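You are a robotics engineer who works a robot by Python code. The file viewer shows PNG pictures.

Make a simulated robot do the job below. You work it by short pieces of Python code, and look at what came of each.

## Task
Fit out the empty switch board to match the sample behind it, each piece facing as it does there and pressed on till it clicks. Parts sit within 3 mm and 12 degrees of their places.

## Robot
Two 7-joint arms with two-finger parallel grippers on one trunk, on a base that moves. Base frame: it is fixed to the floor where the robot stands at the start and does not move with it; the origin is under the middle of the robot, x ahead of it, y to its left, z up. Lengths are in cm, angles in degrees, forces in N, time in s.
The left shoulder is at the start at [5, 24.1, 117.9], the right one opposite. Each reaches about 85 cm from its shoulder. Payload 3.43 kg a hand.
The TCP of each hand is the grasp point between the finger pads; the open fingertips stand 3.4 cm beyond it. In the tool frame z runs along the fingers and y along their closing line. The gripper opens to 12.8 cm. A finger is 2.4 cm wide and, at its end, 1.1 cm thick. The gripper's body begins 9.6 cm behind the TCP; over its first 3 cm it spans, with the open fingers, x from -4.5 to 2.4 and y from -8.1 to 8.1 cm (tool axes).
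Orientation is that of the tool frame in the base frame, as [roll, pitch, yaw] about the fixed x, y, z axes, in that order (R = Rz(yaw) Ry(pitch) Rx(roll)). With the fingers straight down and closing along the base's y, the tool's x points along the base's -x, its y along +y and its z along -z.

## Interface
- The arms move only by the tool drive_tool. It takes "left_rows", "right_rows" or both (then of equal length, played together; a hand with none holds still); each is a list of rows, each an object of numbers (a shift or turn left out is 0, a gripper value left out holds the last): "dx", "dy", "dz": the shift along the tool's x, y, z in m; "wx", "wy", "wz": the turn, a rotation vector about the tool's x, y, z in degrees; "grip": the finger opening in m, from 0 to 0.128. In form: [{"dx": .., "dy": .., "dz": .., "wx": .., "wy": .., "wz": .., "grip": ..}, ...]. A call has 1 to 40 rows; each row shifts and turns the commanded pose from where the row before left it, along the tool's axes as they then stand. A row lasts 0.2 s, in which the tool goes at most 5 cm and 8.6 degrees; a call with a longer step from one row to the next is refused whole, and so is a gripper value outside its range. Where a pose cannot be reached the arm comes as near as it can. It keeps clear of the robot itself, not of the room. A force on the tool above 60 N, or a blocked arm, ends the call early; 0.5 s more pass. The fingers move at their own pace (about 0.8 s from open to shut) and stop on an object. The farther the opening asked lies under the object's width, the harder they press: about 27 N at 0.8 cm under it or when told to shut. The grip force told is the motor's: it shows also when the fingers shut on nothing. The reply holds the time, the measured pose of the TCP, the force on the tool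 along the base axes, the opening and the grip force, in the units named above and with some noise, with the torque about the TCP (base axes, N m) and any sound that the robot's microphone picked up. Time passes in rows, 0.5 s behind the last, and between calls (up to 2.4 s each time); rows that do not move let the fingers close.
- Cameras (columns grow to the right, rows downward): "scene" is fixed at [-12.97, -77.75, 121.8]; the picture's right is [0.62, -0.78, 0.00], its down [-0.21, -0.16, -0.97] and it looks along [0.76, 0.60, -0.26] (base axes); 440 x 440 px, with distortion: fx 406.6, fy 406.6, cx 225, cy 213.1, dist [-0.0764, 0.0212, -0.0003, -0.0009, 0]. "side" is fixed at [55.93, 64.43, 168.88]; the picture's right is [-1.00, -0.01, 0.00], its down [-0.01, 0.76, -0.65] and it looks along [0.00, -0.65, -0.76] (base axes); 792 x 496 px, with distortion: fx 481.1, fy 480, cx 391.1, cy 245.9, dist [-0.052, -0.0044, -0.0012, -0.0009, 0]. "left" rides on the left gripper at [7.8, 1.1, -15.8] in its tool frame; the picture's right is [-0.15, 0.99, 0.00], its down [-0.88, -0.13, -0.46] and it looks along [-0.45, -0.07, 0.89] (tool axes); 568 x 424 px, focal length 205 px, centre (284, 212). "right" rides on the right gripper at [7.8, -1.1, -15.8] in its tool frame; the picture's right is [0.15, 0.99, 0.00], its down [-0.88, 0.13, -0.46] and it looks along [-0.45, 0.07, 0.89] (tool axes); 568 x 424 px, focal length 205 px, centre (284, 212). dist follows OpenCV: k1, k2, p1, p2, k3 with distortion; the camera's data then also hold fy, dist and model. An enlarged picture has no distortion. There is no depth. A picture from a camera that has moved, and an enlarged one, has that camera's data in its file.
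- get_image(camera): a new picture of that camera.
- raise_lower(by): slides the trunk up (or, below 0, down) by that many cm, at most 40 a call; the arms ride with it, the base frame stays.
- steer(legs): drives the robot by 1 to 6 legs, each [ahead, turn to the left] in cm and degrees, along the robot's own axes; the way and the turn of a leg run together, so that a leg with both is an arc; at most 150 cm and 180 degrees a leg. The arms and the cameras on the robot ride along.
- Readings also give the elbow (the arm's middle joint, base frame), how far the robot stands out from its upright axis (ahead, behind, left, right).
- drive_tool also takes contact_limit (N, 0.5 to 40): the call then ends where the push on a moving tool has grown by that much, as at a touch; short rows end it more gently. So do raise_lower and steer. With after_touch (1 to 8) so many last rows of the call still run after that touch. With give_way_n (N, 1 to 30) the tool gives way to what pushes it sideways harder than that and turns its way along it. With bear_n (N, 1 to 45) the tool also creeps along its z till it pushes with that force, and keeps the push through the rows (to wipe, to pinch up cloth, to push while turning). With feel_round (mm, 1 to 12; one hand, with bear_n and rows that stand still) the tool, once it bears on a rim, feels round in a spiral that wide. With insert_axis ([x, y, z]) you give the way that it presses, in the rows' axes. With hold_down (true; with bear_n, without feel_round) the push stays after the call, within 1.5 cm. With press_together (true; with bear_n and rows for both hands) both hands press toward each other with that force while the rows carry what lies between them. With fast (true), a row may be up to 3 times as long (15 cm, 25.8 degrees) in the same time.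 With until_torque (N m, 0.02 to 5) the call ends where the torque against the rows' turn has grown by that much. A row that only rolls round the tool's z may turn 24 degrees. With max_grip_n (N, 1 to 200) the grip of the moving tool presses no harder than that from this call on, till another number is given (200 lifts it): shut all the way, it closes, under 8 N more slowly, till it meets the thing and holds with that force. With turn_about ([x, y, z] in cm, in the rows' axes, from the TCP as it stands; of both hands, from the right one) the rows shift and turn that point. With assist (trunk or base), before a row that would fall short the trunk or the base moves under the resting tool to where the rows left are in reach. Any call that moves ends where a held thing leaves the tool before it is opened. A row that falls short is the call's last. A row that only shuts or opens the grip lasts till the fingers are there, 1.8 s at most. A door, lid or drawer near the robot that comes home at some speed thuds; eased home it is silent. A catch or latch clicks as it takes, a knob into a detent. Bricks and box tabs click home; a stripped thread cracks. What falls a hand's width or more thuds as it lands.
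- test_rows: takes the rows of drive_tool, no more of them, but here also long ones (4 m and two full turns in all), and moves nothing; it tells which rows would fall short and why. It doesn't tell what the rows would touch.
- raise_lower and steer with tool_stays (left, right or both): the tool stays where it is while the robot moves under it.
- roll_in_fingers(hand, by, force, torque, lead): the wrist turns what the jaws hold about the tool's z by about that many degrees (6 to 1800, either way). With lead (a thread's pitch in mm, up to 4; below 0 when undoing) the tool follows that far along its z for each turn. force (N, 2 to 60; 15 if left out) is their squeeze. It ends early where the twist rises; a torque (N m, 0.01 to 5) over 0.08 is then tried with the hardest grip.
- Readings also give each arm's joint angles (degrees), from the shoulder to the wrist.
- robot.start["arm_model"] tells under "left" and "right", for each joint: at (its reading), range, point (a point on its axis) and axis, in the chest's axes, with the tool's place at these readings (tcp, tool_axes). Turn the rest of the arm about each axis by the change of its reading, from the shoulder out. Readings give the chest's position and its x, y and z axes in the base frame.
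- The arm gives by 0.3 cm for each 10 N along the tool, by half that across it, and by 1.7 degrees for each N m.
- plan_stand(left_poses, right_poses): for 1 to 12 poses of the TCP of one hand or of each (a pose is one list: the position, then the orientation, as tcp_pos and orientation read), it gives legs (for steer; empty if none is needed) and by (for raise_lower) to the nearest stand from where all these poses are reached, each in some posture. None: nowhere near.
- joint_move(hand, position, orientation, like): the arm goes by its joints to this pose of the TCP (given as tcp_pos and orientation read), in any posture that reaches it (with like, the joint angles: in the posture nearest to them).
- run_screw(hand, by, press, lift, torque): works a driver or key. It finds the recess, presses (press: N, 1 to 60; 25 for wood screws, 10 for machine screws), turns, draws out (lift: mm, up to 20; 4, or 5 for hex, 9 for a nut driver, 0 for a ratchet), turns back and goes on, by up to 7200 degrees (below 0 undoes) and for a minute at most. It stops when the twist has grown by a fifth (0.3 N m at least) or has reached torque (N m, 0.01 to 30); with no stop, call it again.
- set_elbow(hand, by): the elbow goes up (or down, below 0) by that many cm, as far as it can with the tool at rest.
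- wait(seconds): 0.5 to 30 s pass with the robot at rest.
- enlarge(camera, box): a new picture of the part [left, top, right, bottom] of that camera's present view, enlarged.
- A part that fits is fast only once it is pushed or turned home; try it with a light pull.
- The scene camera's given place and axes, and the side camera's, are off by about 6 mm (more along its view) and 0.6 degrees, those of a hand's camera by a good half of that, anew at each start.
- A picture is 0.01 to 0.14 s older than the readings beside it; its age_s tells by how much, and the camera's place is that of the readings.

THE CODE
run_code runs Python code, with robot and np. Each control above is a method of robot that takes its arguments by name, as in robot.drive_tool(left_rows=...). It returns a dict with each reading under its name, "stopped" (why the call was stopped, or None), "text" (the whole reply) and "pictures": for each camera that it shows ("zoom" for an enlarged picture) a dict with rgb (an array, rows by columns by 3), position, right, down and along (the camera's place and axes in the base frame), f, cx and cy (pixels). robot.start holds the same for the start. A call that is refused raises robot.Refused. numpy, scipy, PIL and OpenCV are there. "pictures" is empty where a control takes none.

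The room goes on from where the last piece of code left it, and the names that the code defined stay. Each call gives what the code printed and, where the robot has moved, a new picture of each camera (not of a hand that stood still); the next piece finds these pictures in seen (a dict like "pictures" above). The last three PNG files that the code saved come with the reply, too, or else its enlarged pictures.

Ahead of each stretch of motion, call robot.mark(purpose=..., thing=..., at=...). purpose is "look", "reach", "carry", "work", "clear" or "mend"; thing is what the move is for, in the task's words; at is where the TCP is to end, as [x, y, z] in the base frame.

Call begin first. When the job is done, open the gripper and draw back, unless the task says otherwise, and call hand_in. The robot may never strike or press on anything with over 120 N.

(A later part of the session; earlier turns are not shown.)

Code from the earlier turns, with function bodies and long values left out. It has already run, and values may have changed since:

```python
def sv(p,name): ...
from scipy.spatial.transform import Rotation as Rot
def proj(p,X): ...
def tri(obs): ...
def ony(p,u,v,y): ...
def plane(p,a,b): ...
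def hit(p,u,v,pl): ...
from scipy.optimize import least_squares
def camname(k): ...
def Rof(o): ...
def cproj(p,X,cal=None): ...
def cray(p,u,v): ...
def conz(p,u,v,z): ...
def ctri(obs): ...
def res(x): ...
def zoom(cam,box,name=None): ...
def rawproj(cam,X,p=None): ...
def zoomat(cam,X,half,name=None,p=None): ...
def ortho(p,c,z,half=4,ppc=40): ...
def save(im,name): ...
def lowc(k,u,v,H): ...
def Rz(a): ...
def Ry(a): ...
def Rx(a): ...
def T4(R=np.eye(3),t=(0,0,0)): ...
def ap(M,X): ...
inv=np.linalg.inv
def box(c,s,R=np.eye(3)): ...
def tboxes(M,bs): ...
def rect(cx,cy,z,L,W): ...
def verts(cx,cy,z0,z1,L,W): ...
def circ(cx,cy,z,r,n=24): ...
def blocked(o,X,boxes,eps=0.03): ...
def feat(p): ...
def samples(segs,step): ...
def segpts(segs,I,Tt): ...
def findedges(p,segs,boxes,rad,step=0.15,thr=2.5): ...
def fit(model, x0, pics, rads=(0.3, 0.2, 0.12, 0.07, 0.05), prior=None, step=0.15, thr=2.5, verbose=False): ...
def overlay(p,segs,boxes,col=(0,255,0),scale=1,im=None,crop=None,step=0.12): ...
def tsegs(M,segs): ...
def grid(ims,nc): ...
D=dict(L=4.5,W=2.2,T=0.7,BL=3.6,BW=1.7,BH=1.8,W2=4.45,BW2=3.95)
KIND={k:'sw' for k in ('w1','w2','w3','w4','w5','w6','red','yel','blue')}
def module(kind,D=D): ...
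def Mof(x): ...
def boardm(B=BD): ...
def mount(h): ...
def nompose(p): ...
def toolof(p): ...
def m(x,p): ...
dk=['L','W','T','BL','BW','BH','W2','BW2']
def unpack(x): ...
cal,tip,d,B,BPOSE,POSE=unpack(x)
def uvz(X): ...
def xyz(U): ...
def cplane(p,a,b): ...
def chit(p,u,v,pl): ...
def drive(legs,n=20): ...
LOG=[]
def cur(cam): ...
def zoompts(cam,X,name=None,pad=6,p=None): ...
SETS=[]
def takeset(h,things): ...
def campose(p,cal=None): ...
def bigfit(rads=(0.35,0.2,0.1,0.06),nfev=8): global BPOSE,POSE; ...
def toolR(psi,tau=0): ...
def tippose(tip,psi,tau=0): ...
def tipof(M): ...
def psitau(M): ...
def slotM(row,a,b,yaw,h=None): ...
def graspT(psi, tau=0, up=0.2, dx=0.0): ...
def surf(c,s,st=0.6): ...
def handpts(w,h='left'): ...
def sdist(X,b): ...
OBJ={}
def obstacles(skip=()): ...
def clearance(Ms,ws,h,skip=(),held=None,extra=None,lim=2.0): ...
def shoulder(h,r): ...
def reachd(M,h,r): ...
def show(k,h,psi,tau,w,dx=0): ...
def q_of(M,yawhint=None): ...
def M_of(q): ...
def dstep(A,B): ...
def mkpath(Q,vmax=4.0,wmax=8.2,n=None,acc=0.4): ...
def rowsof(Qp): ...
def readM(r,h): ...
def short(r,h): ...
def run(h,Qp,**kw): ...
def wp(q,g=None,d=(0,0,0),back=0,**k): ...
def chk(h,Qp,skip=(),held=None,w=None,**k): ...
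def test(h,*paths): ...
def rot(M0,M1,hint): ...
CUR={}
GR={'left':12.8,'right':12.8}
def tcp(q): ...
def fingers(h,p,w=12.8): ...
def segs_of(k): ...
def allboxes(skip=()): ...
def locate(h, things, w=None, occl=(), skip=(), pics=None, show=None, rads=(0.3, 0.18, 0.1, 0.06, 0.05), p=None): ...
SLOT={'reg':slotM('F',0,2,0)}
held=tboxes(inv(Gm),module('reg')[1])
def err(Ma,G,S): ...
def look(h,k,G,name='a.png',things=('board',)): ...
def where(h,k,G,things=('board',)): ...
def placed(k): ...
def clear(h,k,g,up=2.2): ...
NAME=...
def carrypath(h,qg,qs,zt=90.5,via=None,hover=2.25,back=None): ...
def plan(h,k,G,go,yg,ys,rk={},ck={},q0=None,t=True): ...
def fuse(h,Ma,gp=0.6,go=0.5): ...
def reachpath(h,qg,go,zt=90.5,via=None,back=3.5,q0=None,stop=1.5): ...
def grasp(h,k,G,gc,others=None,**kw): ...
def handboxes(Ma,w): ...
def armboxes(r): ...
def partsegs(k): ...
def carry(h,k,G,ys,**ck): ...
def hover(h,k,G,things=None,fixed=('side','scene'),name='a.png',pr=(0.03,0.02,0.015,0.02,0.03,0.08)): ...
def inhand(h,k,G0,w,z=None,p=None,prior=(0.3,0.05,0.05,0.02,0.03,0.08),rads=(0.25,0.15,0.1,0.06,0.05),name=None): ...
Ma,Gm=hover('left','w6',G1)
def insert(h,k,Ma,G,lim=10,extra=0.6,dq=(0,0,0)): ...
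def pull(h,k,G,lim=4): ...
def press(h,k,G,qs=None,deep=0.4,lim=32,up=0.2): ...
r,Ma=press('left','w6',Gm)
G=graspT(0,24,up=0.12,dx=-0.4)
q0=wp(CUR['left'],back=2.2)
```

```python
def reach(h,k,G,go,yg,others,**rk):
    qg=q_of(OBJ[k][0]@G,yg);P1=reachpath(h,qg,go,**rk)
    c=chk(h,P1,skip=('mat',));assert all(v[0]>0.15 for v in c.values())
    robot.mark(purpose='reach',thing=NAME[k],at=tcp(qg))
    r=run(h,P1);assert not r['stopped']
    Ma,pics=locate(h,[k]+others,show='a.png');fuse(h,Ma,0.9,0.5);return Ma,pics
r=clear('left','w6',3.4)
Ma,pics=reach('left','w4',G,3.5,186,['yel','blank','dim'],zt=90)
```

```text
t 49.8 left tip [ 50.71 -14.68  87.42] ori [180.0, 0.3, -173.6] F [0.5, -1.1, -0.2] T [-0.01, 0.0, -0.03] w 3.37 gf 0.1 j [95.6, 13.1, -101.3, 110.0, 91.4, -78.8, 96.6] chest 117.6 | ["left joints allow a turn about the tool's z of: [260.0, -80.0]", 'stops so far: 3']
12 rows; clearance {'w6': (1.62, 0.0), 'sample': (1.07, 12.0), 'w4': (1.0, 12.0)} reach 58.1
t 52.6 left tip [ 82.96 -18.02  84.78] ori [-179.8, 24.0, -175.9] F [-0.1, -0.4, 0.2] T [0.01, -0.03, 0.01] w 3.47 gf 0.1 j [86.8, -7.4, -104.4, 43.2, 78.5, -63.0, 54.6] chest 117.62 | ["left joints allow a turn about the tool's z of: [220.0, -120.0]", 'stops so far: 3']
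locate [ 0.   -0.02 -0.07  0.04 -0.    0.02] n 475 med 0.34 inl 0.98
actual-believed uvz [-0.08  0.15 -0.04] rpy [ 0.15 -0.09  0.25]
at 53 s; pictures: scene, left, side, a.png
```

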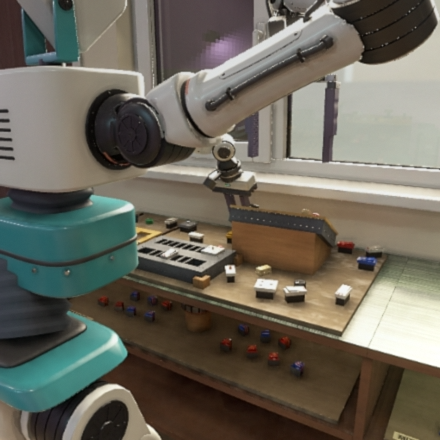

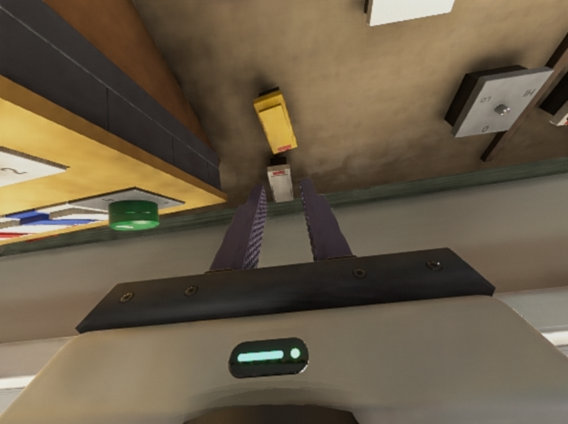

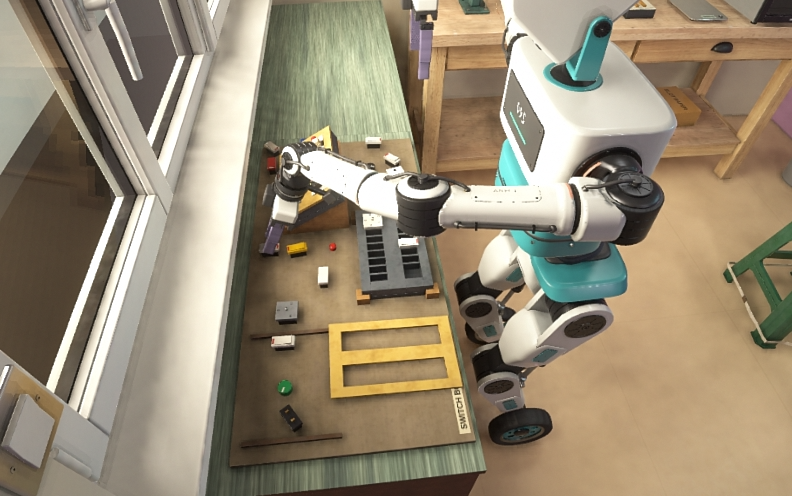

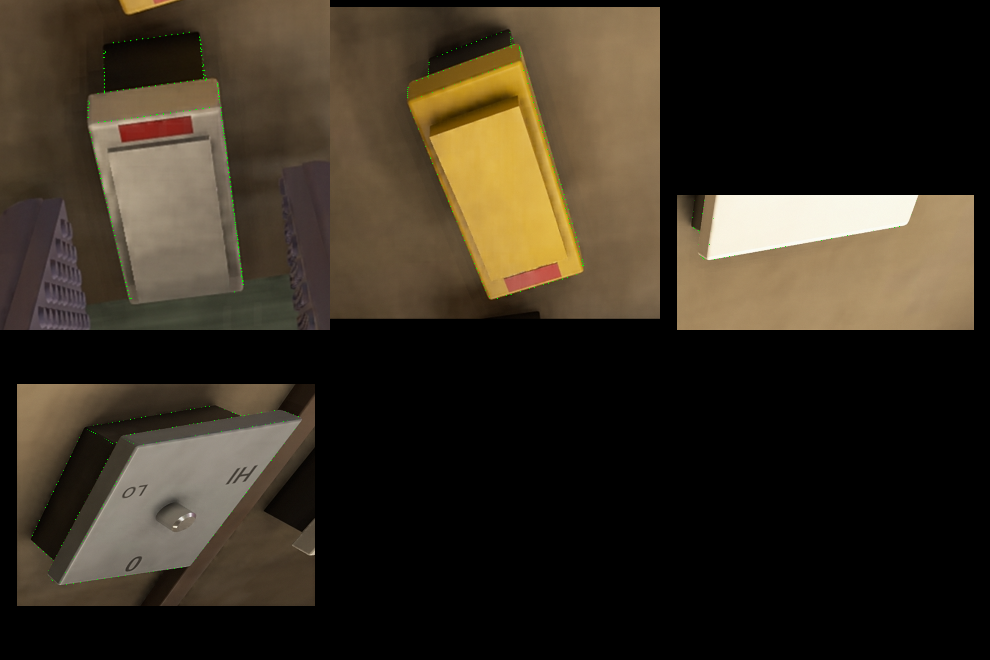

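```python
G=graspT(0,24,up=0.12,dx=-0.6)
Gm=grasp('left','w4',G,1.1,others=['yel','dim'])
assert abs(LOG[-1]['left_grip_width']-2.08)<0.1
r=carry('left','w4',Gm,186,back=3.2,zt=89.5)
Ma,Gm=hover('left','w4',Gm,name='b.png');fuse('left',Ma,0,0)
```

```text
t 54.1 left tip [ 83.78 -18.07  83.6 ] ori [-179.7, 23.9, -175.8] F [-0.2, -0.2, 0.1] T [0.02, 0.02, 0.01] w 2.09 gf 27.0 j [84.5, -10.2, -103.9, 36.2, 78.7, -61.7, 50.7] chest 117.62 | ["left joints allow a turn about the tool's z of: [220.0, -120.0]", 'stops so far: 3']
in hand [ 0.01  0.   -0.05 -0.   -0.    0.55] {'n': 157, 'tot': 160, 'med': 0.23, 'inl': 0.98}
locate [-0.03 -0.03 -0.06 -0.   -0.38  0.12] n 299 med 0.29 inl 0.94
actual-believed uvz [0.   0.06 0.06] rpy [0.12 0.23 0.35]
part by in-hand fit minus known place (uvz) [-0.02  0.06  0.1 ]
11 rows; clearance {'sample': (1.71, 0.5), 'yel': (0.99, 2.0), 'board': (0.44, 11.0)} reach 59.1
t 56.7 left tip [ 59.15 -10.4   87.57] ori [-179.8, 24.1, -173.4] F [0.9, 0.2, -0.1] T [-0.04, -0.04, -0.01] w 2.09 gf 26.6 j [99.4, 18.9, -109.5, 120.1, 65.2, -76.9, 106.9] chest 117.59 | ["left joints allow a turn about the tool's z of: [290.0, -90.0]", 'stops so far: 3']
locate [-0.07 -0.06 -0.05  0.19 -0.01  0.09] n 686 med 0.14 inl 1.0
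hand cam [-0.   -0.01  0.   -0.    0.    0.01] {'n': 159, 'tot': 161, 'med': 0.42, 'inl': 0.85}
part against slot: body bottom [-0.03  0.1   0.56] rpy [-0.27  0.18 -0.15]
all cams [-0.03 -0.01  0.17 -1.01  0.94 -0.22] {'n': 522, 'tot': 557, 'med': 0.43, 'inl': 0.81}
part against slot: body bottom [-0.08  0.06  0.41] rpy [-1.09 -0.76  0.48]
actual-believed uvz [ 0.02 -0.1   0.11] rpy [-0.29  0.18 -0.26]
at 57 s; pictures: scene, left, side, a.png, b.png
```

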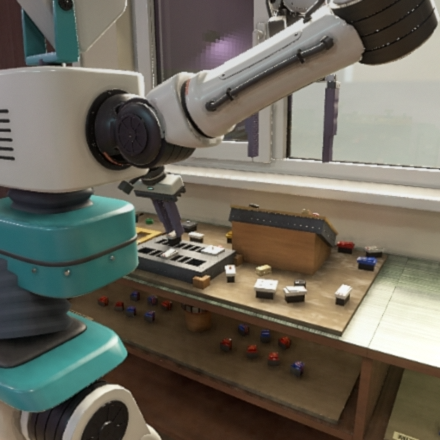

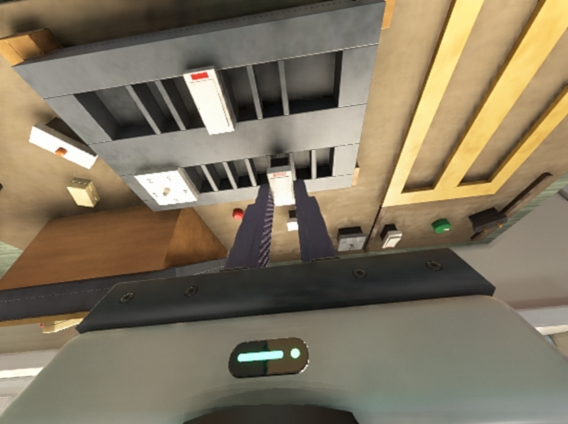

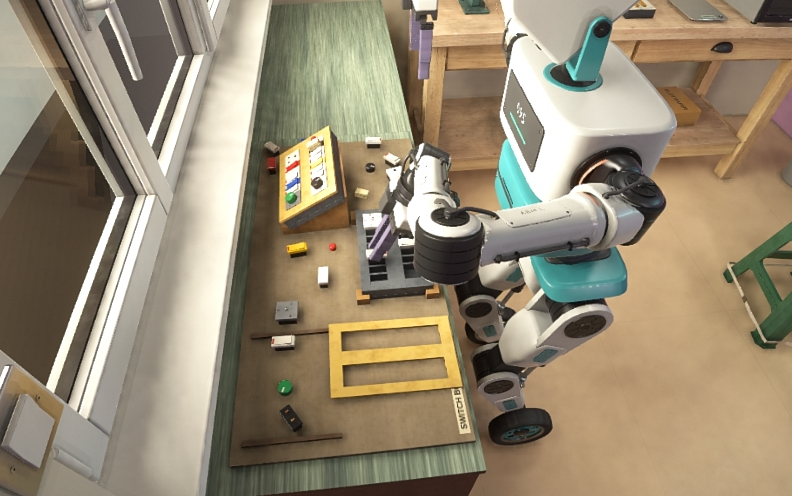

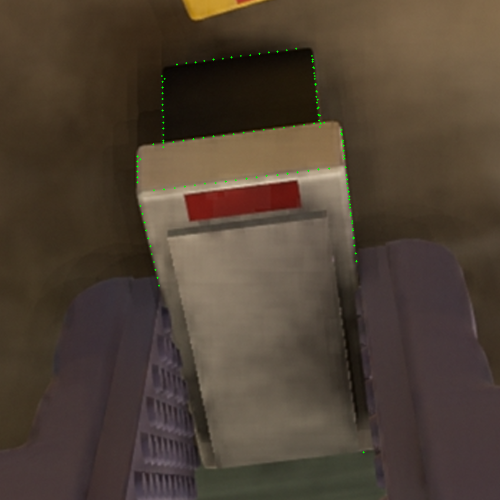

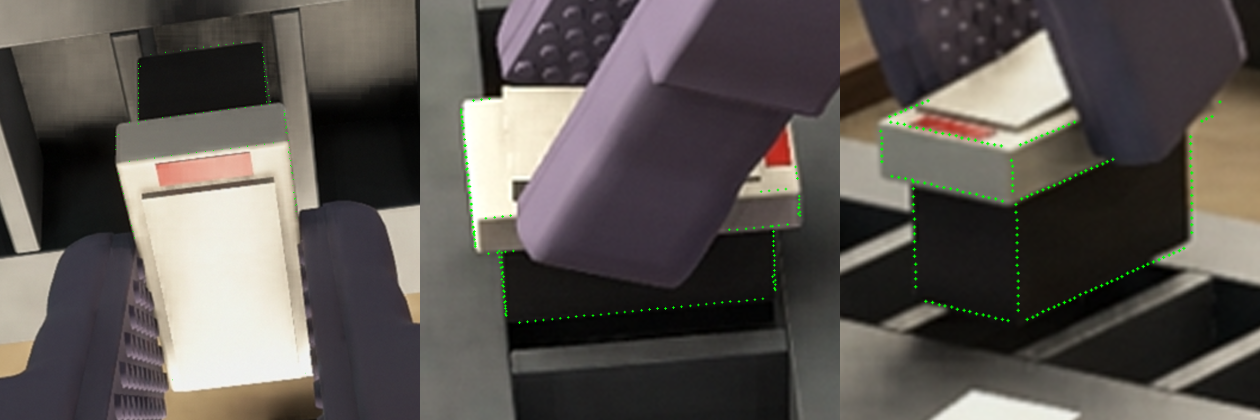

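```python
def enter(h,k,Ma,G,lim=7,dq=(0,0,0),end=0.55):
    CUR[h]=q_of(Ma,CUR[h][5]);qs=wp(q_of(SLOT[k]@G,CUR[h][5]),d=dq);z0=CUR[h][2]-qs[2]
    zs=[max(z0-0.15,min(z0,2.0))]+[z for z in(2.05,) if z<z0-0.3]+[1.85,1.65,1.35,1.0,0.72,end]
    P=np.array([CUR[h]]+[wp(qs,d=(0,0,z)) for z in zs])
    robot.mark(purpose='carry',thing=NAME[k],at=tcp(qs))
    r=run(h,P,contact_limit=lim)
    Ma=where(h,k,G);q=q_of(Ma,qs[5]);CUR[h]=np.r_[qs[:2],q[2],qs[3:]]
    return r,Ma,qs
def seat(h,k,Ma,G,**kw):
    r,Ma,qs=enter(h,k,Ma,G)
    if CUR[h][2]-qs[2]>0.95: print('NOT IN');return r,Ma
    robot.mark(purpose='work',thing=NAME[k],at=tcp(qs))
    r,Ma=press(h,k,G,qs,**kw)
    sv(zoomat('scene',SLOT[k][:3,3],37),'c.png');return r,Ma
r,Ma=seat('left','w4',Ma,Gm)
```

```text
t 58.4 left tip [ 58.96 -10.27  86.11] ori [-178.7, 25.0, -172.9] F [1.2, 0.8, 2.2] T [0.07, -0.05, 0.03] w 2.09 gf 26.9 j [97.3, 19.5, -111.1, 121.0, 60.8, -75.9, 109.0] chest 117.59 | ["left joints allow a turn about the tool's z of: [300.0, -100.0]", 'stops so far: 3']
locate [ 0.02 -0.07 -0.05  0.14 -0.01  0.01] n 663 med 0.15 inl 1.0
part against slot: body bottom [-0.01 -0.03 -1.08] rpy [0.05 0.08 0.47]
t 61.0 left tip [ 58.97 -10.24  85.53] ori [-178.4, 25.0, -173.0] F [1.5, -2.0, 1.8] T [-0.01, -0.08, 0.03] w 2.09 gf 26.8 j [97.1, 19.3, -112.3, 120.7, 59.8, -74.9, 109.5] chest 117.73 | ["left joints allow a turn about the tool's z of: [300.0, -100.0]", 'heard: snap', 'stops so far: 3']
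locate [-0.1  -0.09 -0.03  0.18 -0.    0.06] n 655 med 0.16 inl 1.0
part against slot: body bottom [-0.02 -0.04 -1.73] rpy [0.14 0.11 0.37]
at 61 s; pictures: scene, left, side, c.png
```

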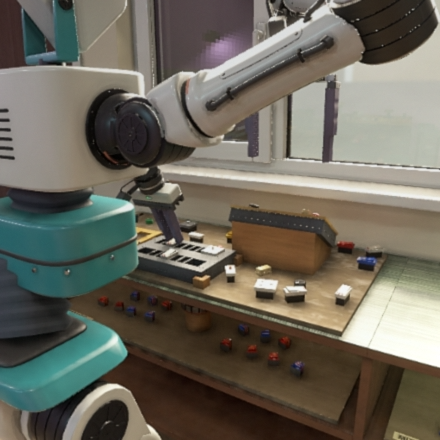

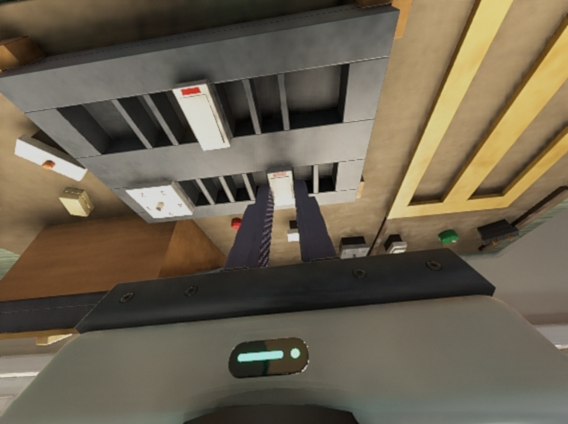

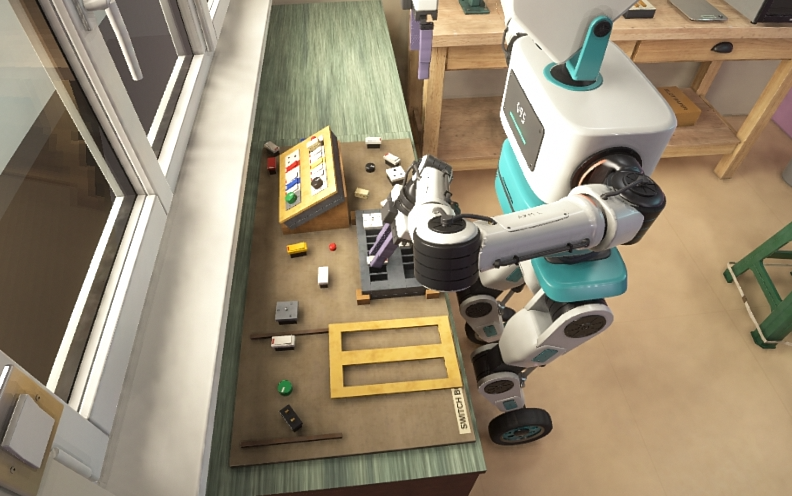

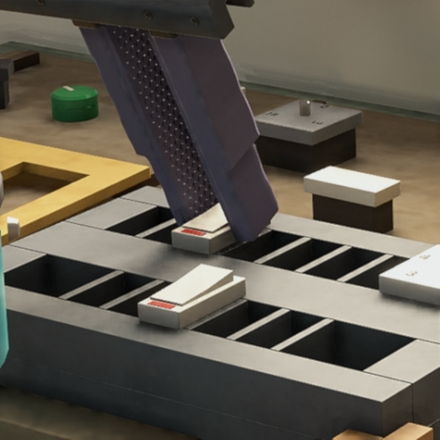

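```python
CUR['left'][2]=q_of(Ma)[2]
print(pull('left','w4',Gm))
def enter(h,k,Ma,G,lim=7,dq=(0,0,0),end=0.55):
    CUR[h]=q_of(Ma,CUR[h][5]);qs=wp(q_of(SLOT[k]@G,CUR[h][5]),d=dq);z0=CUR[h][2]-qs[2]
    zs=[max(z0-0.15,min(z0,2.0))]+[z for z in(2.05,) if z<z0-0.3]+[1.85,1.65,1.35,1.0,0.72,end]
    P=np.array([CUR[h]]+[wp(qs,d=(0,0,z)) for z in zs])
    robot.mark(purpose='carry',thing=NAME[k],at=tcp(qs))
    r=run(h,P,contact_limit=lim)
    Ma=where(h,k,G);q=q_of(Ma,qs[5])
    CUR[h]=np.r_[qs[:2],q[2] if r['stopped'] else 0.5*(qs[2]+end)+0.5*(q[2]-0.03*r[h+'_contact_force'][2]),qs[3:]]
    return r,Ma,qs
placed('w4')
G=graspT(180,0,up=0.18)
P1=plan('left','dim',G,5.7,186,186,q0=wp(CUR['left'],back=2.2),rk=dict(zt=88.5),ck=dict(zt=89.5))
```

```text
t 62.3 left tip [ 58.96 -10.23  85.52] ori [-178.6, 24.8, -173.0] F [0.1, 0.0, -0.1] T [-0.07, -0.03, -0.01] w 2.09 gf 26.3 j [97.0, 19.3, -112.2, 120.6, 60.0, -75.0, 109.3] chest 117.73 | ["left joints allow a turn about the tool's z of: [310.0, -100.0]", 'stops so far: 3', "stopped in row 4 (left hand): the force on the tool changed by as much as was asked; the commanded pose now lies on the row's line, as far along as the tool got"]
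True
yaws 187 185 186
10 rows; clearance {'w4': (1.38, 0.0), 'dim': (1.13, 10.0)} reach 58.3
13 rows; clearance {'w4': (1.73, 7.5), 'reg': (1.95, 9.5), 'board': (0.44, 13.0)} reach 58.4
seated {'board': (0.18, 0)}
TEST: every row is in reach
at 62 s; pictures: scene, side
```

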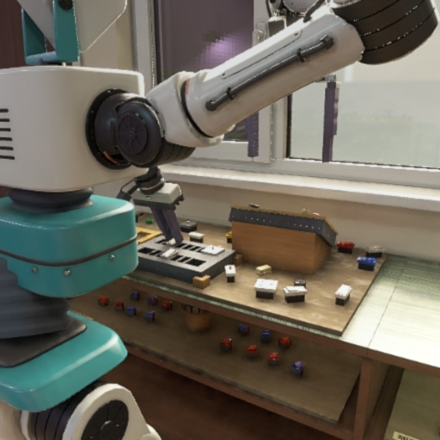

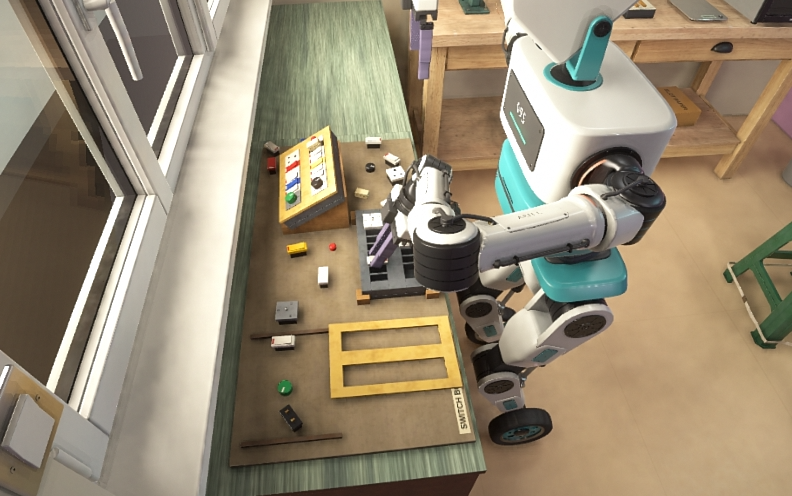

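```python
CLOSE=[SETS[-2][1],SETS[-1][1],pics]
r=clear('left','w4',3.4)
Ma,pics=reach('left','dim',G,5.7,186,['w5','blank','yel'],zt=88.5)
CLOSE.append(pics)
# sizes from the close pictures alone (parts at their first places)
def dimfit(sets):
    ks=sorted({k for s_ in sets for k,p in s_ if k!='board'});ns=len(sets)
    x=np.r_[[D[k] for k in dk],np.zeros(6*ns),np.zeros(3*len(ks))];base=[[p['dn'].copy() for k,p in s_] for s_ in sets]
    def up(y):
        d=dict(zip(dk,y[:8]))
        for j,s_ in enumerate(sets):
            for i,(k,p) in enumerate(s_):p['dn']=base[j][i]+y[8+6*j:14+6*j]
        po={k:Mof(POSE[k]+np.array([y[8+6*ns+3*i],y[9+6*ns+3*i],0,y[10+6*ns+3*i]])) for i,k in enumerate(ks)}
        return d,po
    for rad in(0.08,0.05,0.04):
        d,po=up(x);E=[]
        for s_ in sets:
            for k,p in s_:
                sg,bx=module(KIND[k],d);e=findedges(p,tsegs(po[k],sg),tboxes(po[k],bx),rad,0.15)
                if e is not None and len(e['I']):E.append((k,p,e))
        def f(y):
            d,po=up(y);r=[]
            for k,p,e in E:
                X,_=segpts(tsegs(po[k],module(KIND[k],d)[0]),e['I'],e['T']);r.append(((cproj(p,X)-e['q'])*e['n']).sum(1)*e['w'])
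            r+=[(y[8:8+6*ns].reshape(-1,6)/[.05,.05,.05,.02,.02,.02]).ravel(),(y[8+6*ns:].reshape(-1,3)/[.01,.01,.2]).ravel()]
            return np.concatenate(r)
        s=least_squares(f,x,loss='cauchy',f_scale=0.7,max_nfev=10,x_scale='jac');x=s.x
    print({k:float(round(v,3)) for k,v in zip(dk,x)},np.median(np.abs(s.fun)));print(x[8:8+6*ns].reshape(-1,6).round(2));up(x*0+np.r_[x[:8],np.zeros(len(x)-8)]);return dict(zip(dk,x))
dnew=dimfit(CLOSE)
```

```text
t 63.8 left tip [ 58.02 -10.12  87.56] ori [-178.5, 24.9, -172.9] F [0.7, -0.7, -0.1] T [0.03, -0.01, 0.01] w 3.47 gf 0.1 j [99.0, 20.2, -110.0, 123.5, 62.6, -77.0, 109.8] chest 117.73 | ["left joints allow a turn about the tool's z of: [300.0, -90.0]", 'stops so far: 3']
10 rows; clearance {'w4': (1.61, 0.0), 'dim': (1.13, 10.0)} reach 58.3
t 66.2 left tip [7.843e+01 7.000e-02 8.444e+01] ori [-179.9, -0.3, -175.4] F [-0.9, 0.3, -0.8] T [0.01, 0.02, 0.02] w 5.68 gf 0.0 j [87.7, 11.0, -101.6, 42.1, 97.8, -80.4, 29.1] chest 117.89 | ["left joints allow a turn about the tool's z of: [200.0, -140.0]", 'stops so far: 3']
locate [-0.02  0.04 -0.08  0.08 -0.29  0.09] n 514 med 0.39 inl 0.89
actual-believed uvz [-0.07  0.17 -0.2 ] rpy [0.22 0.09 0.18]
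{'L': 4.478, 'W': 2.17, 'T': 0.726, 'BL': 3.77, 'BW': 1.712, 'BH': 1.815, 'W2': 4.41, 'BW2': 3.956} 0.2532868287558824
[[ 0.   -0.01 -0.    0.02 -0.01  0.02]
 [-0.06 -0.01 -0.04  0.   -0.17  0.  ]
 [-0.    0.02  0.   -0.04 -0.01 -0.  ]
 [ 0.02 -0.    0.02  0.    0.07 -0.01]]
at 66 s; pictures: scene, left, side, a.png
```

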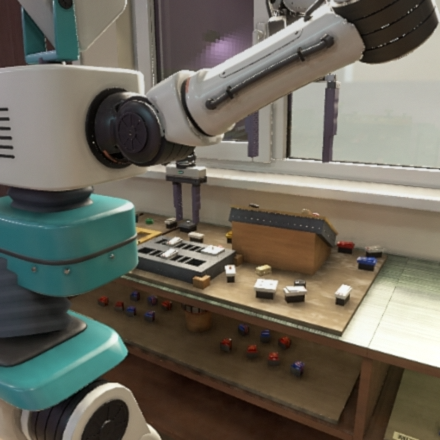

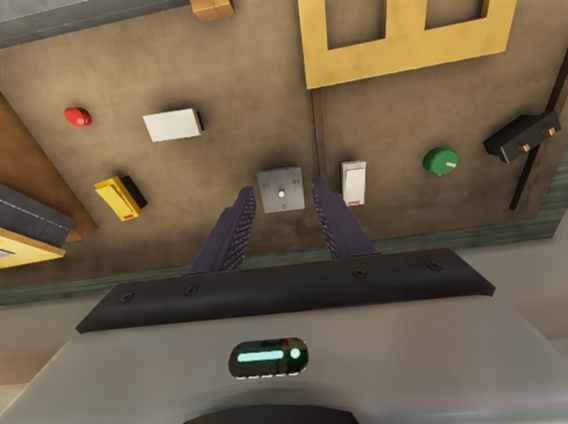

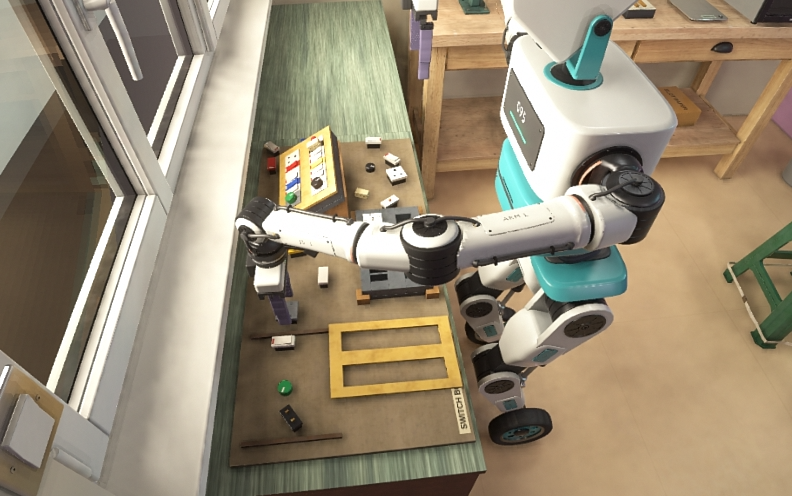

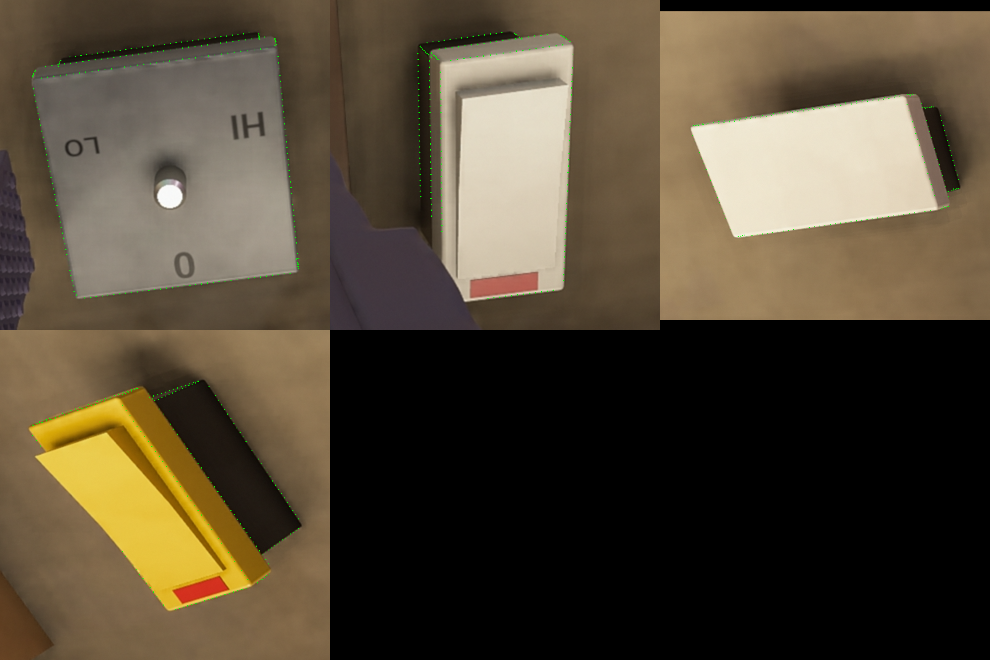

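```python
D.update(W=2.172,W2=4.41)
Gm=grasp('left','dim',G,3.35,others=['blank','yel','w5'])
assert abs(LOG[-1]['left_grip_width']-4.33)<0.1
r=carry('left','dim',Gm,186,zt=89.5)
Ma,Gm=hover('left','dim',Gm,name='b.png');fuse('left',Ma,0,0)
```

```text
t 67.9 left tip [78.53  0.11 83.05] ori [-180.0, -0.3, -175.4] F [-0.3, -0.3, 1.0] T [-0.01, 0.02, 0.02] w 4.31 gf 26.2 j [86.2, 10.0, -101.5, 39.9, 97.2, -79.4, 28.3] chest 117.89 | ["left joints allow a turn about the tool's z of: [200.0, -140.0]", 'stops so far: 3']
in hand [ 0.1   0.02  0.2   0.   -3.89 -0.46] {'n': 174, 'tot': 213, 'med': 0.1, 'inl': 0.86}
locate [-0.02 -0.01 -0.06  0.13 -0.2   0.02] n 389 med 0.42 inl 0.94
actual-believed uvz [ 0.11  0.1  -0.04] rpy [0.16 0.03 0.2 ]
part by in-hand fit minus known place (uvz) [ 0.01  0.12 -0.23]
13 rows; clearance {'w4': (1.53, 7.5), 'reg': (1.81, 9.5), 'board': (0.44, 13.0)} reach 58.5
t 71.0 left tip [ 50.9  -22.54  87.62] ori [-179.7, -3.9, -174.0] F [-0.3, -0.3, -0.3] T [0.03, -0.01, -0.01] w 4.31 gf 25.9 j [97.1, -1.5, -102.2, 92.3, 100.7, -77.0, 91.3] chest 117.53 | ["left joints allow a turn about the tool's z of: [260.0, -80.0]", 'stops so far: 3']
locate [-0.03 -0.06 -0.09 -0.    0.   -0.06] n 459 med 0.1 inl 0.99
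hand cam [-0.09 -0.01  0.11  0.    1.58  0.09] {'n': 177, 'tot': 219, 'med': 0.18, 'inl': 0.76}
part against slot: body bottom [0.1  0.05 0.64] rpy [-0.31  1.48  0.11]
all cams [-0.   -0.   -0.   -0.    0.    0.03] {'n': 238, 'tot': 498, 'med': 0.16, 'inl': 0.73}
part against slot: body bottom [0.09 0.05 0.75] rpy [-0.31 -0.1   0.18]
actual-believed uvz [0.08 0.07 0.31] rpy [0.31 0.11 0.19]
at 71 s; pictures: scene, left, side, a.png, b.png
```

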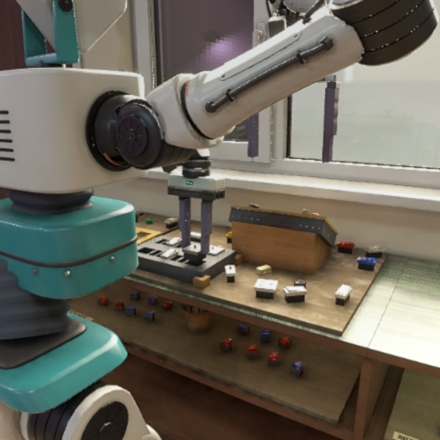

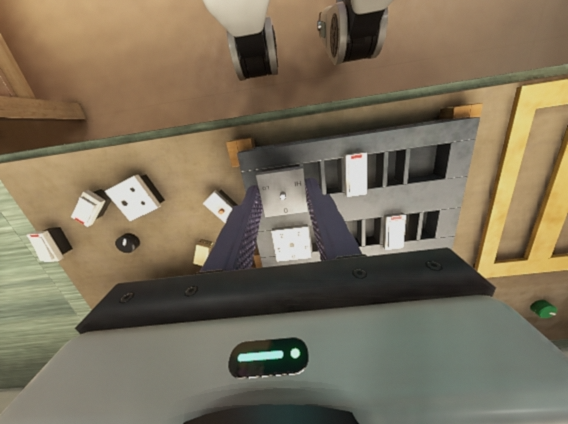

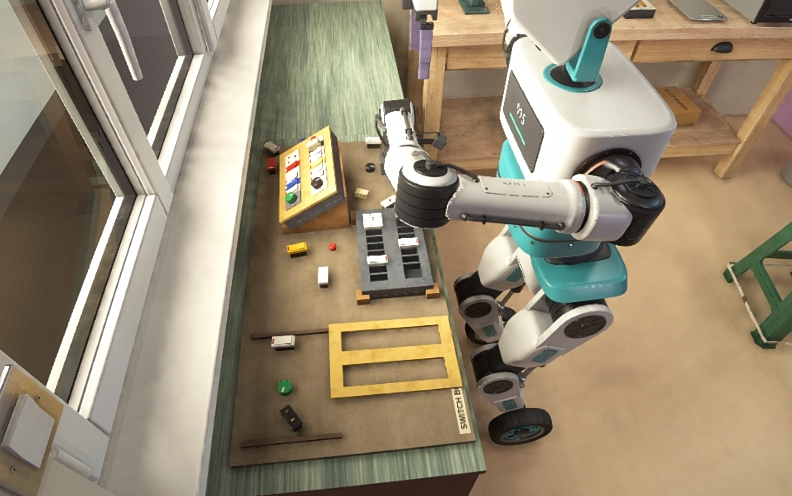

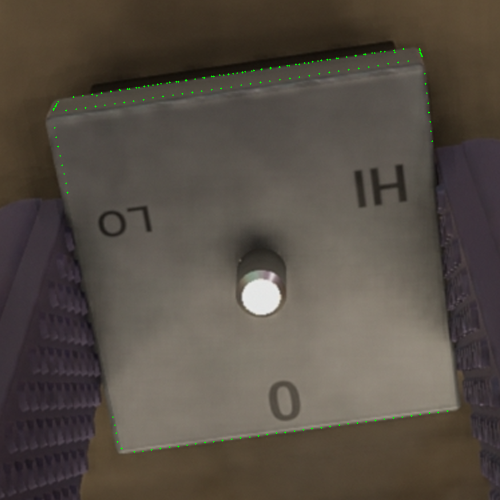

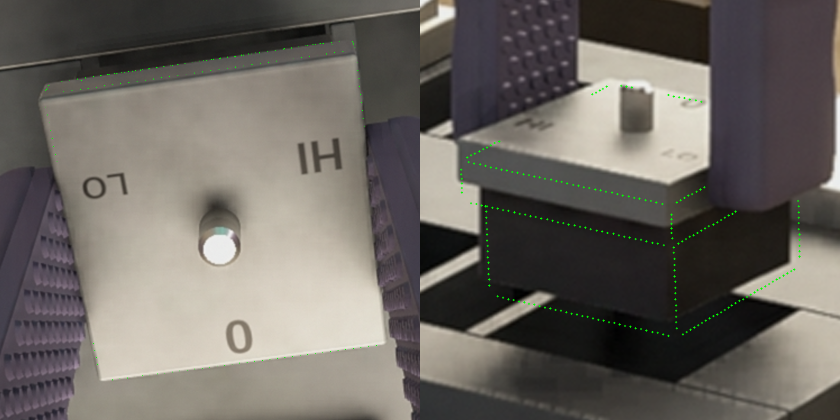

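```python
def rob(r,c): return np.sign(r)*c*np.sqrt(np.log1p((r/c)**2))
def fit(model,x0,pics,rads=(0.3,0.2,0.12,0.07,0.05),prior=None,step=0.15,thr=2.5,start=None):
    x=np.array(x0 if start is None else start,float)
    for rad in rads:
        E=[]
        for p in pics:
            sg,bx=model(x,p);e=findedges(p,sg,bx,rad,step,thr)
            if e is not None and len(e['I']):E.append((p,e))
        def raw(y): return [((cproj(p,segpts(model(y,p)[0],e['I'],e['T'])[0])-e['q'])*e['n']).sum(1)*e['w'] for p,e in E]
        def f(y):
            r=[rob(a,max(0.6,rad*e['ppc']*0.3)) for a,(p,e) in zip(raw(y),E)]
            if prior is not None:r.append((y-np.array(x0))/np.array(prior))
            return np.concatenate(r)
        x=least_squares(f,x).x
    R=raw(x);a=np.abs(np.concatenate(R));tot=sum(e['tot'] for p,e in E)
    return x,dict(n=len(a),tot=tot,med=round(float(np.median(a)),2),inl=round(float(np.mean(a<1)),2),good=int((a<1).sum()))
def multifit(m,pics,prior,rads,starts,step=0.1):
    best=None
    for s_ in starts:
        x,info=fit(m,np.zeros(6),pics,rads=rads,prior=prior,step=step,start=np.r_[s_,0,0,0])
        if best is None or info['good']>best[1]['good']:best=(x,info)
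    return best
def hover(h,k,G,things=None,fixed=('side','scene'),name='a.png',pr=(0.05,0.03,0.03,0.04,0.06,0.1),wide=False):
    r=LOG[-1];w=r[h+'_grip_width'];p=cur(h);sg,bx=partsegs(k)
    things=things or ['board']
    Ma,pics=locate(h,list(things),w=w,skip=(k,),occl=tboxes(toolof(p)@inv(G),bx),p=p)
    C=Ma@inv(toolof(p));z=zoompts(h,tsegs(toolof(p)@inv(G),sg),p=p,pad=6)
    z['dn']=np.r_[ap(C,z['position'])-z['position'],Rot.from_matrix(C[:3,:3]).as_rotvec(degrees=True)]
    P0=inv(G);c=P0[:3,3];oc=handboxes(Ma,w)[:5]+allboxes((k,));oc2=handboxes(Ma,w)+allboxes((k,))+armboxes(r)
    def Mx(y): R=Rot.from_rotvec(np.radians(y[3:])).as_matrix();return T4(R,c-R@c+y[:3])@P0
    m=lambda y,p_:(tsegs(Ma@Mx(y),sg),tboxes(Ma@Mx(y),bx)+(oc if p_['cam']==h else oc2))
    zs=[zoomat(cm,(Ma@P0)[:3,3],41 if cm=='side' else 37) for cm in fixed]
    starts=[(0,0,0),(-0.05,0,0.12),(0.05,0,-0.12)]+([(0.15,0,0),(-0.15,0,0)] if wide else [])
    x,info=multifit(m,[z]+zs,pr,(0.1,0.07,0.05,0.05),starts);print('all cams',x.round(2),info)
    G2=inv(Mx(x));err(Ma,G2,SLOT[k]);ims=[]
    for z_ in [z]+zs:
        try: ims.append(overlay(z_,*m(x,z_),scale=3,crop=420))
        except ValueError: pass
    save(grid(ims,len(ims)),name)
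    return Ma,G2
Ma,Gm=hover('left','dim',G,wide=True)
```

```text
locate [-0.03 -0.06 -0.09 -0.    0.   -0.07] n 458 med 0.1 inl 0.99
all cams [ 0.14  0.   -0.03 -0.    0.08 -0.29] {'n': 467, 'tot': 502, 'med': 0.47, 'inl': 0.89, 'good': 414}
part against slot: body bottom [-0.11  0.04  0.99] rpy [-0.31  3.86  0.02]
at 71 s; pictures: a.png
```

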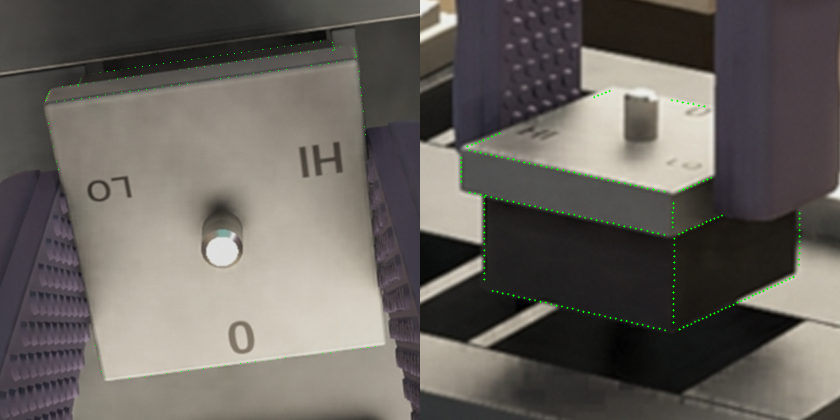

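```python
CUR['left']=q_of(Ma,186);qs=q_of(SLOT['dim']@Gm,186)
r=run('left',mkpath([CUR['left'],wp(qs,d=(0,0,2.2))],wmax=2.5))
Ma,Gm=hover('left','dim',Gm);fuse('left',Ma,0,0)
r,Ma=seat('left','dim',Ma,Gm)
```

```text
t 72.0 left tip [ 51.02 -22.76  87.02] ori [179.9, -0.3, -173.9] F [-0.2, -0.1, -1.1] T [0.01, -0.02, -0.03] w 4.31 gf 25.8 j [97.8, -2.6, -103.6, 94.3, 97.4, -75.7, 94.9] chest 117.53 | ["left joints allow a turn about the tool's z of: [260.0, -80.0]", 'stops so far: 3']
locate [ 0.02 -0.08 -0.17 -0.01  0.    0.01] n 460 med 0.1 inl 0.99
all cams [ 0.01  0.   -0.04 -0.01  0.09 -0.14] {'n': 422, 'tot': 504, 'med': 0.37, 'inl': 0.84, 'good': 354}
part against slot: body bottom [ 0.07 -0.1   0.33] rpy [0.25 0.45 0.17]
actual-believed uvz [ 0.09 -0.11 -0.11] rpy [-0.24 -0.36  0.03]
t 73.9 left tip [ 50.85 -22.63  85.27] ori [-180.0, 0.3, -174.4] F [-0.4, 0.6, -0.2] T [-0.01, -0.02, 0.03] w 4.31 gf 25.8 j [96.4, -2.9, -105.2, 95.0, 94.9, -74.1, 95.8] chest 117.53 | ["left joints allow a turn about the tool's z of: [260.0, -80.0]", 'stops so far: 3']
locate [ 0.05 -0.   -0.03  0.   -0.   -0.  ] n 408 med 0.11 inl 1.0
part against slot: body bottom [-0.04 -0.01 -1.32] rpy [ 0.01 -0.11 -0.27]
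t 76.3 left tip [ 50.84 -22.77  84.88] ori [-179.7, 0.0, -174.5] F [1.7, 1.6, -1.2] T [-0.05, 0.03, 0.06] w 4.31 gf 25.8 j [96.1, -3.0, -106.1, 94.8, 94.8, -73.0, 95.6] chest 117.65 | ["left joints allow a turn about the tool's z of: [260.0, -80.0]", 'heard: snap', 'stops so far: 3']
locate [ 0.04 -0.03 -0.09  0.   -0.    0.16] n 400 med 0.11 inl 1.0
part against slot: body bottom [-0.01  0.02 -1.73] rpy [-0.15  0.11 -0.19]
at 76 s; pictures: scene, left, side, a.png, c.png
```

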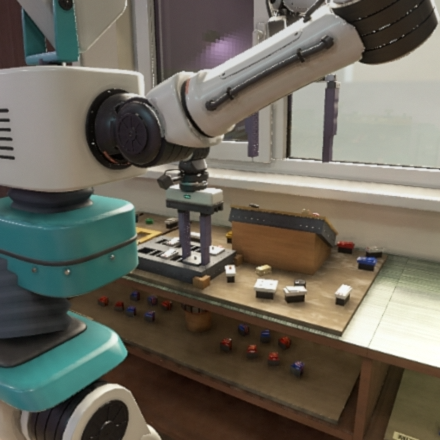

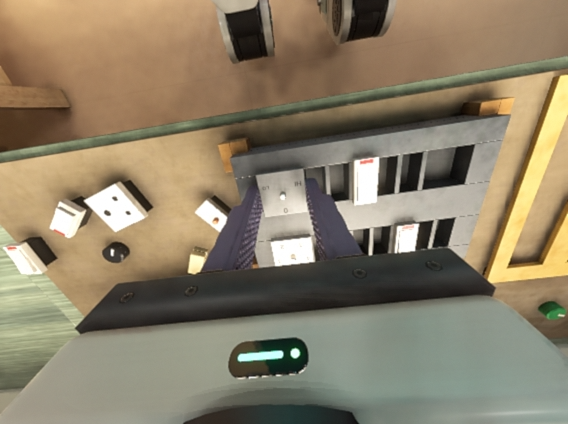

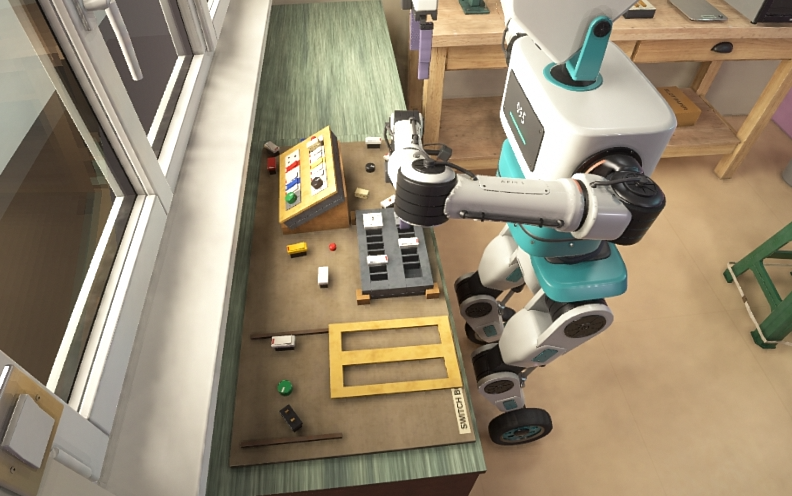

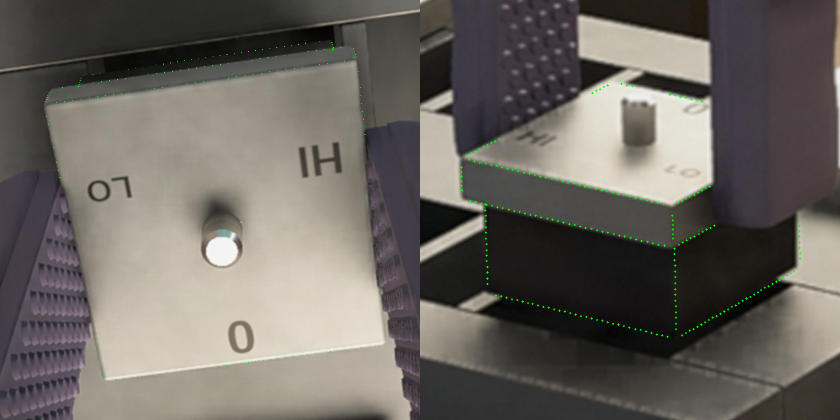

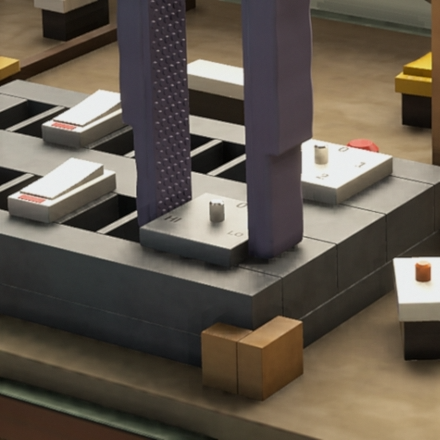

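```python
def grasp(h,k,G,gc,others=None,name='a.png',**kw):
    qg=q_of(OBJ[k][0]@G,CUR[h][5]);g=GR[h]
    P=mkpath([wp(CUR[h],g),wp(qg,g)],vmax=1.0);P=np.vstack([P,P[-1:],wp(qg,gc)])
    r=run(h,P,**kw);return held(h,k,G,others,name)
def held(h,k,G,others,name='a.png'):
    # the part still stands on the mat: its height and level are known, the hand's place comes from the other parts
    w=LOG[-1][h+'_grip_width'];p=cur(h);sg,bx=partsegs(k)
    Ma,pics=locate(h,others,w=w,p=p);fuse(h,Ma,0.5,0.3)
    C=Ma@inv(toolof(p));z=zoompts(h,tsegs(inv(C)@OBJ[k][0],sg),p=p,pad=7)
    z['dn']=np.r_[ap(C,z['position'])-z['position'],Rot.from_matrix(C[:3,:3]).as_rotvec(degrees=True)]
    Ga=inv(OBJ[k][0])@Ma;ps,ta=psitau(Ga);ps0,ta0=psitau(G)
    P0=inv(T4(toolR(ps0,ta),Ga[:3,3]));P0[1,3]=0;c=P0[:3,3];oc=handboxes(Ma,w)[:5]+allboxes((k,))
    def Mx(y): R=Rot.from_rotvec(np.radians(y[3:])).as_matrix();return T4(R,c-R@c+y[:3])@P0
    m=lambda y,p_:(tsegs(Ma@Mx(y),sg),tboxes(Ma@Mx(y),bx)+oc)
    x,info=multifit(m,[z],(0.03,0.02,0.008,0.03,0.03,0.08),(0.08,0.06,0.05),[(0,0,0),(0.1,0,0),(-0.1,0,0)])
    G2=inv(Mx(x));print('held',x.round(2),info,'against plan',(inv(G2)[:3,3]-inv(G)[:3,3]).round(2),'tau',round(ta,2))
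    save(overlay(z,*m(x,z),scale=2,crop=420),name);return G2
def press(h,k,G,qs=None,deep=0.4,lim=32,up=0.3):
    q=CUR[h].copy();qs=q_of(SLOT[k]@G,q[5]) if qs is None else qs;z0=q[2]-qs[2]
    n=int(np.ceil((z0+deep)/0.2));zs=list(np.linspace(z0,-deep,n+1)[1:])+[-deep,-0.1,up*0.5,up,up,up]
    P=np.array([q]+[wp(q,z=qs[2]+z) for z in zs])
    r=run(h,P,contact_limit=lim)
    Ma=where(h,k,G);return r,Ma
placed('dim')
G=graspT(180,14,up=0.15,dx=-0.2)
P1=plan('left','yel',G,3.5,194,6,q0=wp(CUR['left'],back=2.2),rk=dict(zt=89),ck=dict(zt=90,back=3))
```

```text
yaws 186 194 6
10 rows; clearance {'dim': (1.6, 0.0), 'sample': (-0.16, 4.5), 'yel': (0.95, 10.0)} reach 56.6
27 rows; clearance {'board': (0.44, 27.0), 'w4': (1.84, 27.0)} reach 57.1
seated {'board': (0.15, 0), 'w4': (0.51, 0)}
TEST: every row is in reach
at 76 s; pictures: scene, side
```

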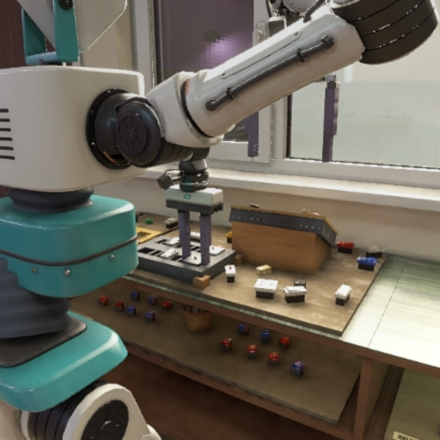

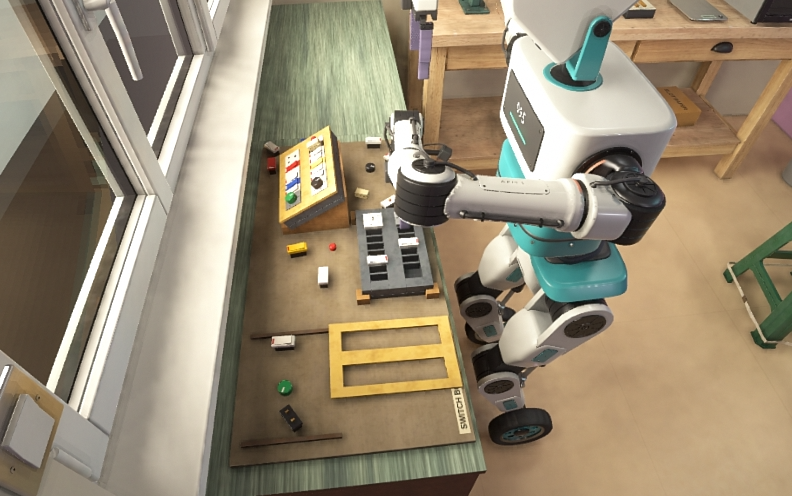

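```python
def V(u,v,z,tau,yaw,g=None):
    q=np.r_[xyz([u,v,z]),180,tau,yaw];return q if g is None else np.r_[q,g]
r=clear('left','dim',5.5)
Ma,pics=reach('left','yel',G,3.5,194,['blank','w5','board'],via=[V(56,-19.5,89,3,187,4.8),V(69,-17,89,12,193,3.5)])
```

```text
t 77.7 left tip [ 50.86 -22.74  87.17] ori [-179.8, 0.1, -174.5] F [0.1, -0.1, 0.7] T [0.02, -0.02, -0.01] w 5.53 gf 0.1 j [98.0, -2.3, -103.7, 95.4, 96.8, -75.3, 95.3] chest 117.66 | ["left joints allow a turn about the tool's z of: [260.0, -80.0]", 'stops so far: 3']
10 rows; clearance {'dim': (1.84, 0.0), 'sample': (1.49, 9.0), 'yel': (0.95, 10.0)} reach 56.6
t 80.3 left tip [ 76.53 -17.42  84.88] ori [179.8, 14.2, -165.9] F [0.1, -0.3, -0.3] T [0.01, 0.01, 0.01] w 3.54 gf 0.0 j [90.2, -5.7, -107.2, 51.1, 87.8, -71.0, 67.2] chest 117.94 | ["left joints allow a turn about the tool's z of: [230.0, -100.0]", 'stops so far: 3']
locate [-0.07  0.08 -0.07 -0.18 -0.07 -0.01] n 405 med 0.33 inl 0.93
actual-believed uvz [ 0.04 -0.01 -0.01] rpy [0.02 0.1  0.03]
at 80 s; pictures: scene, left, side, a.png
```

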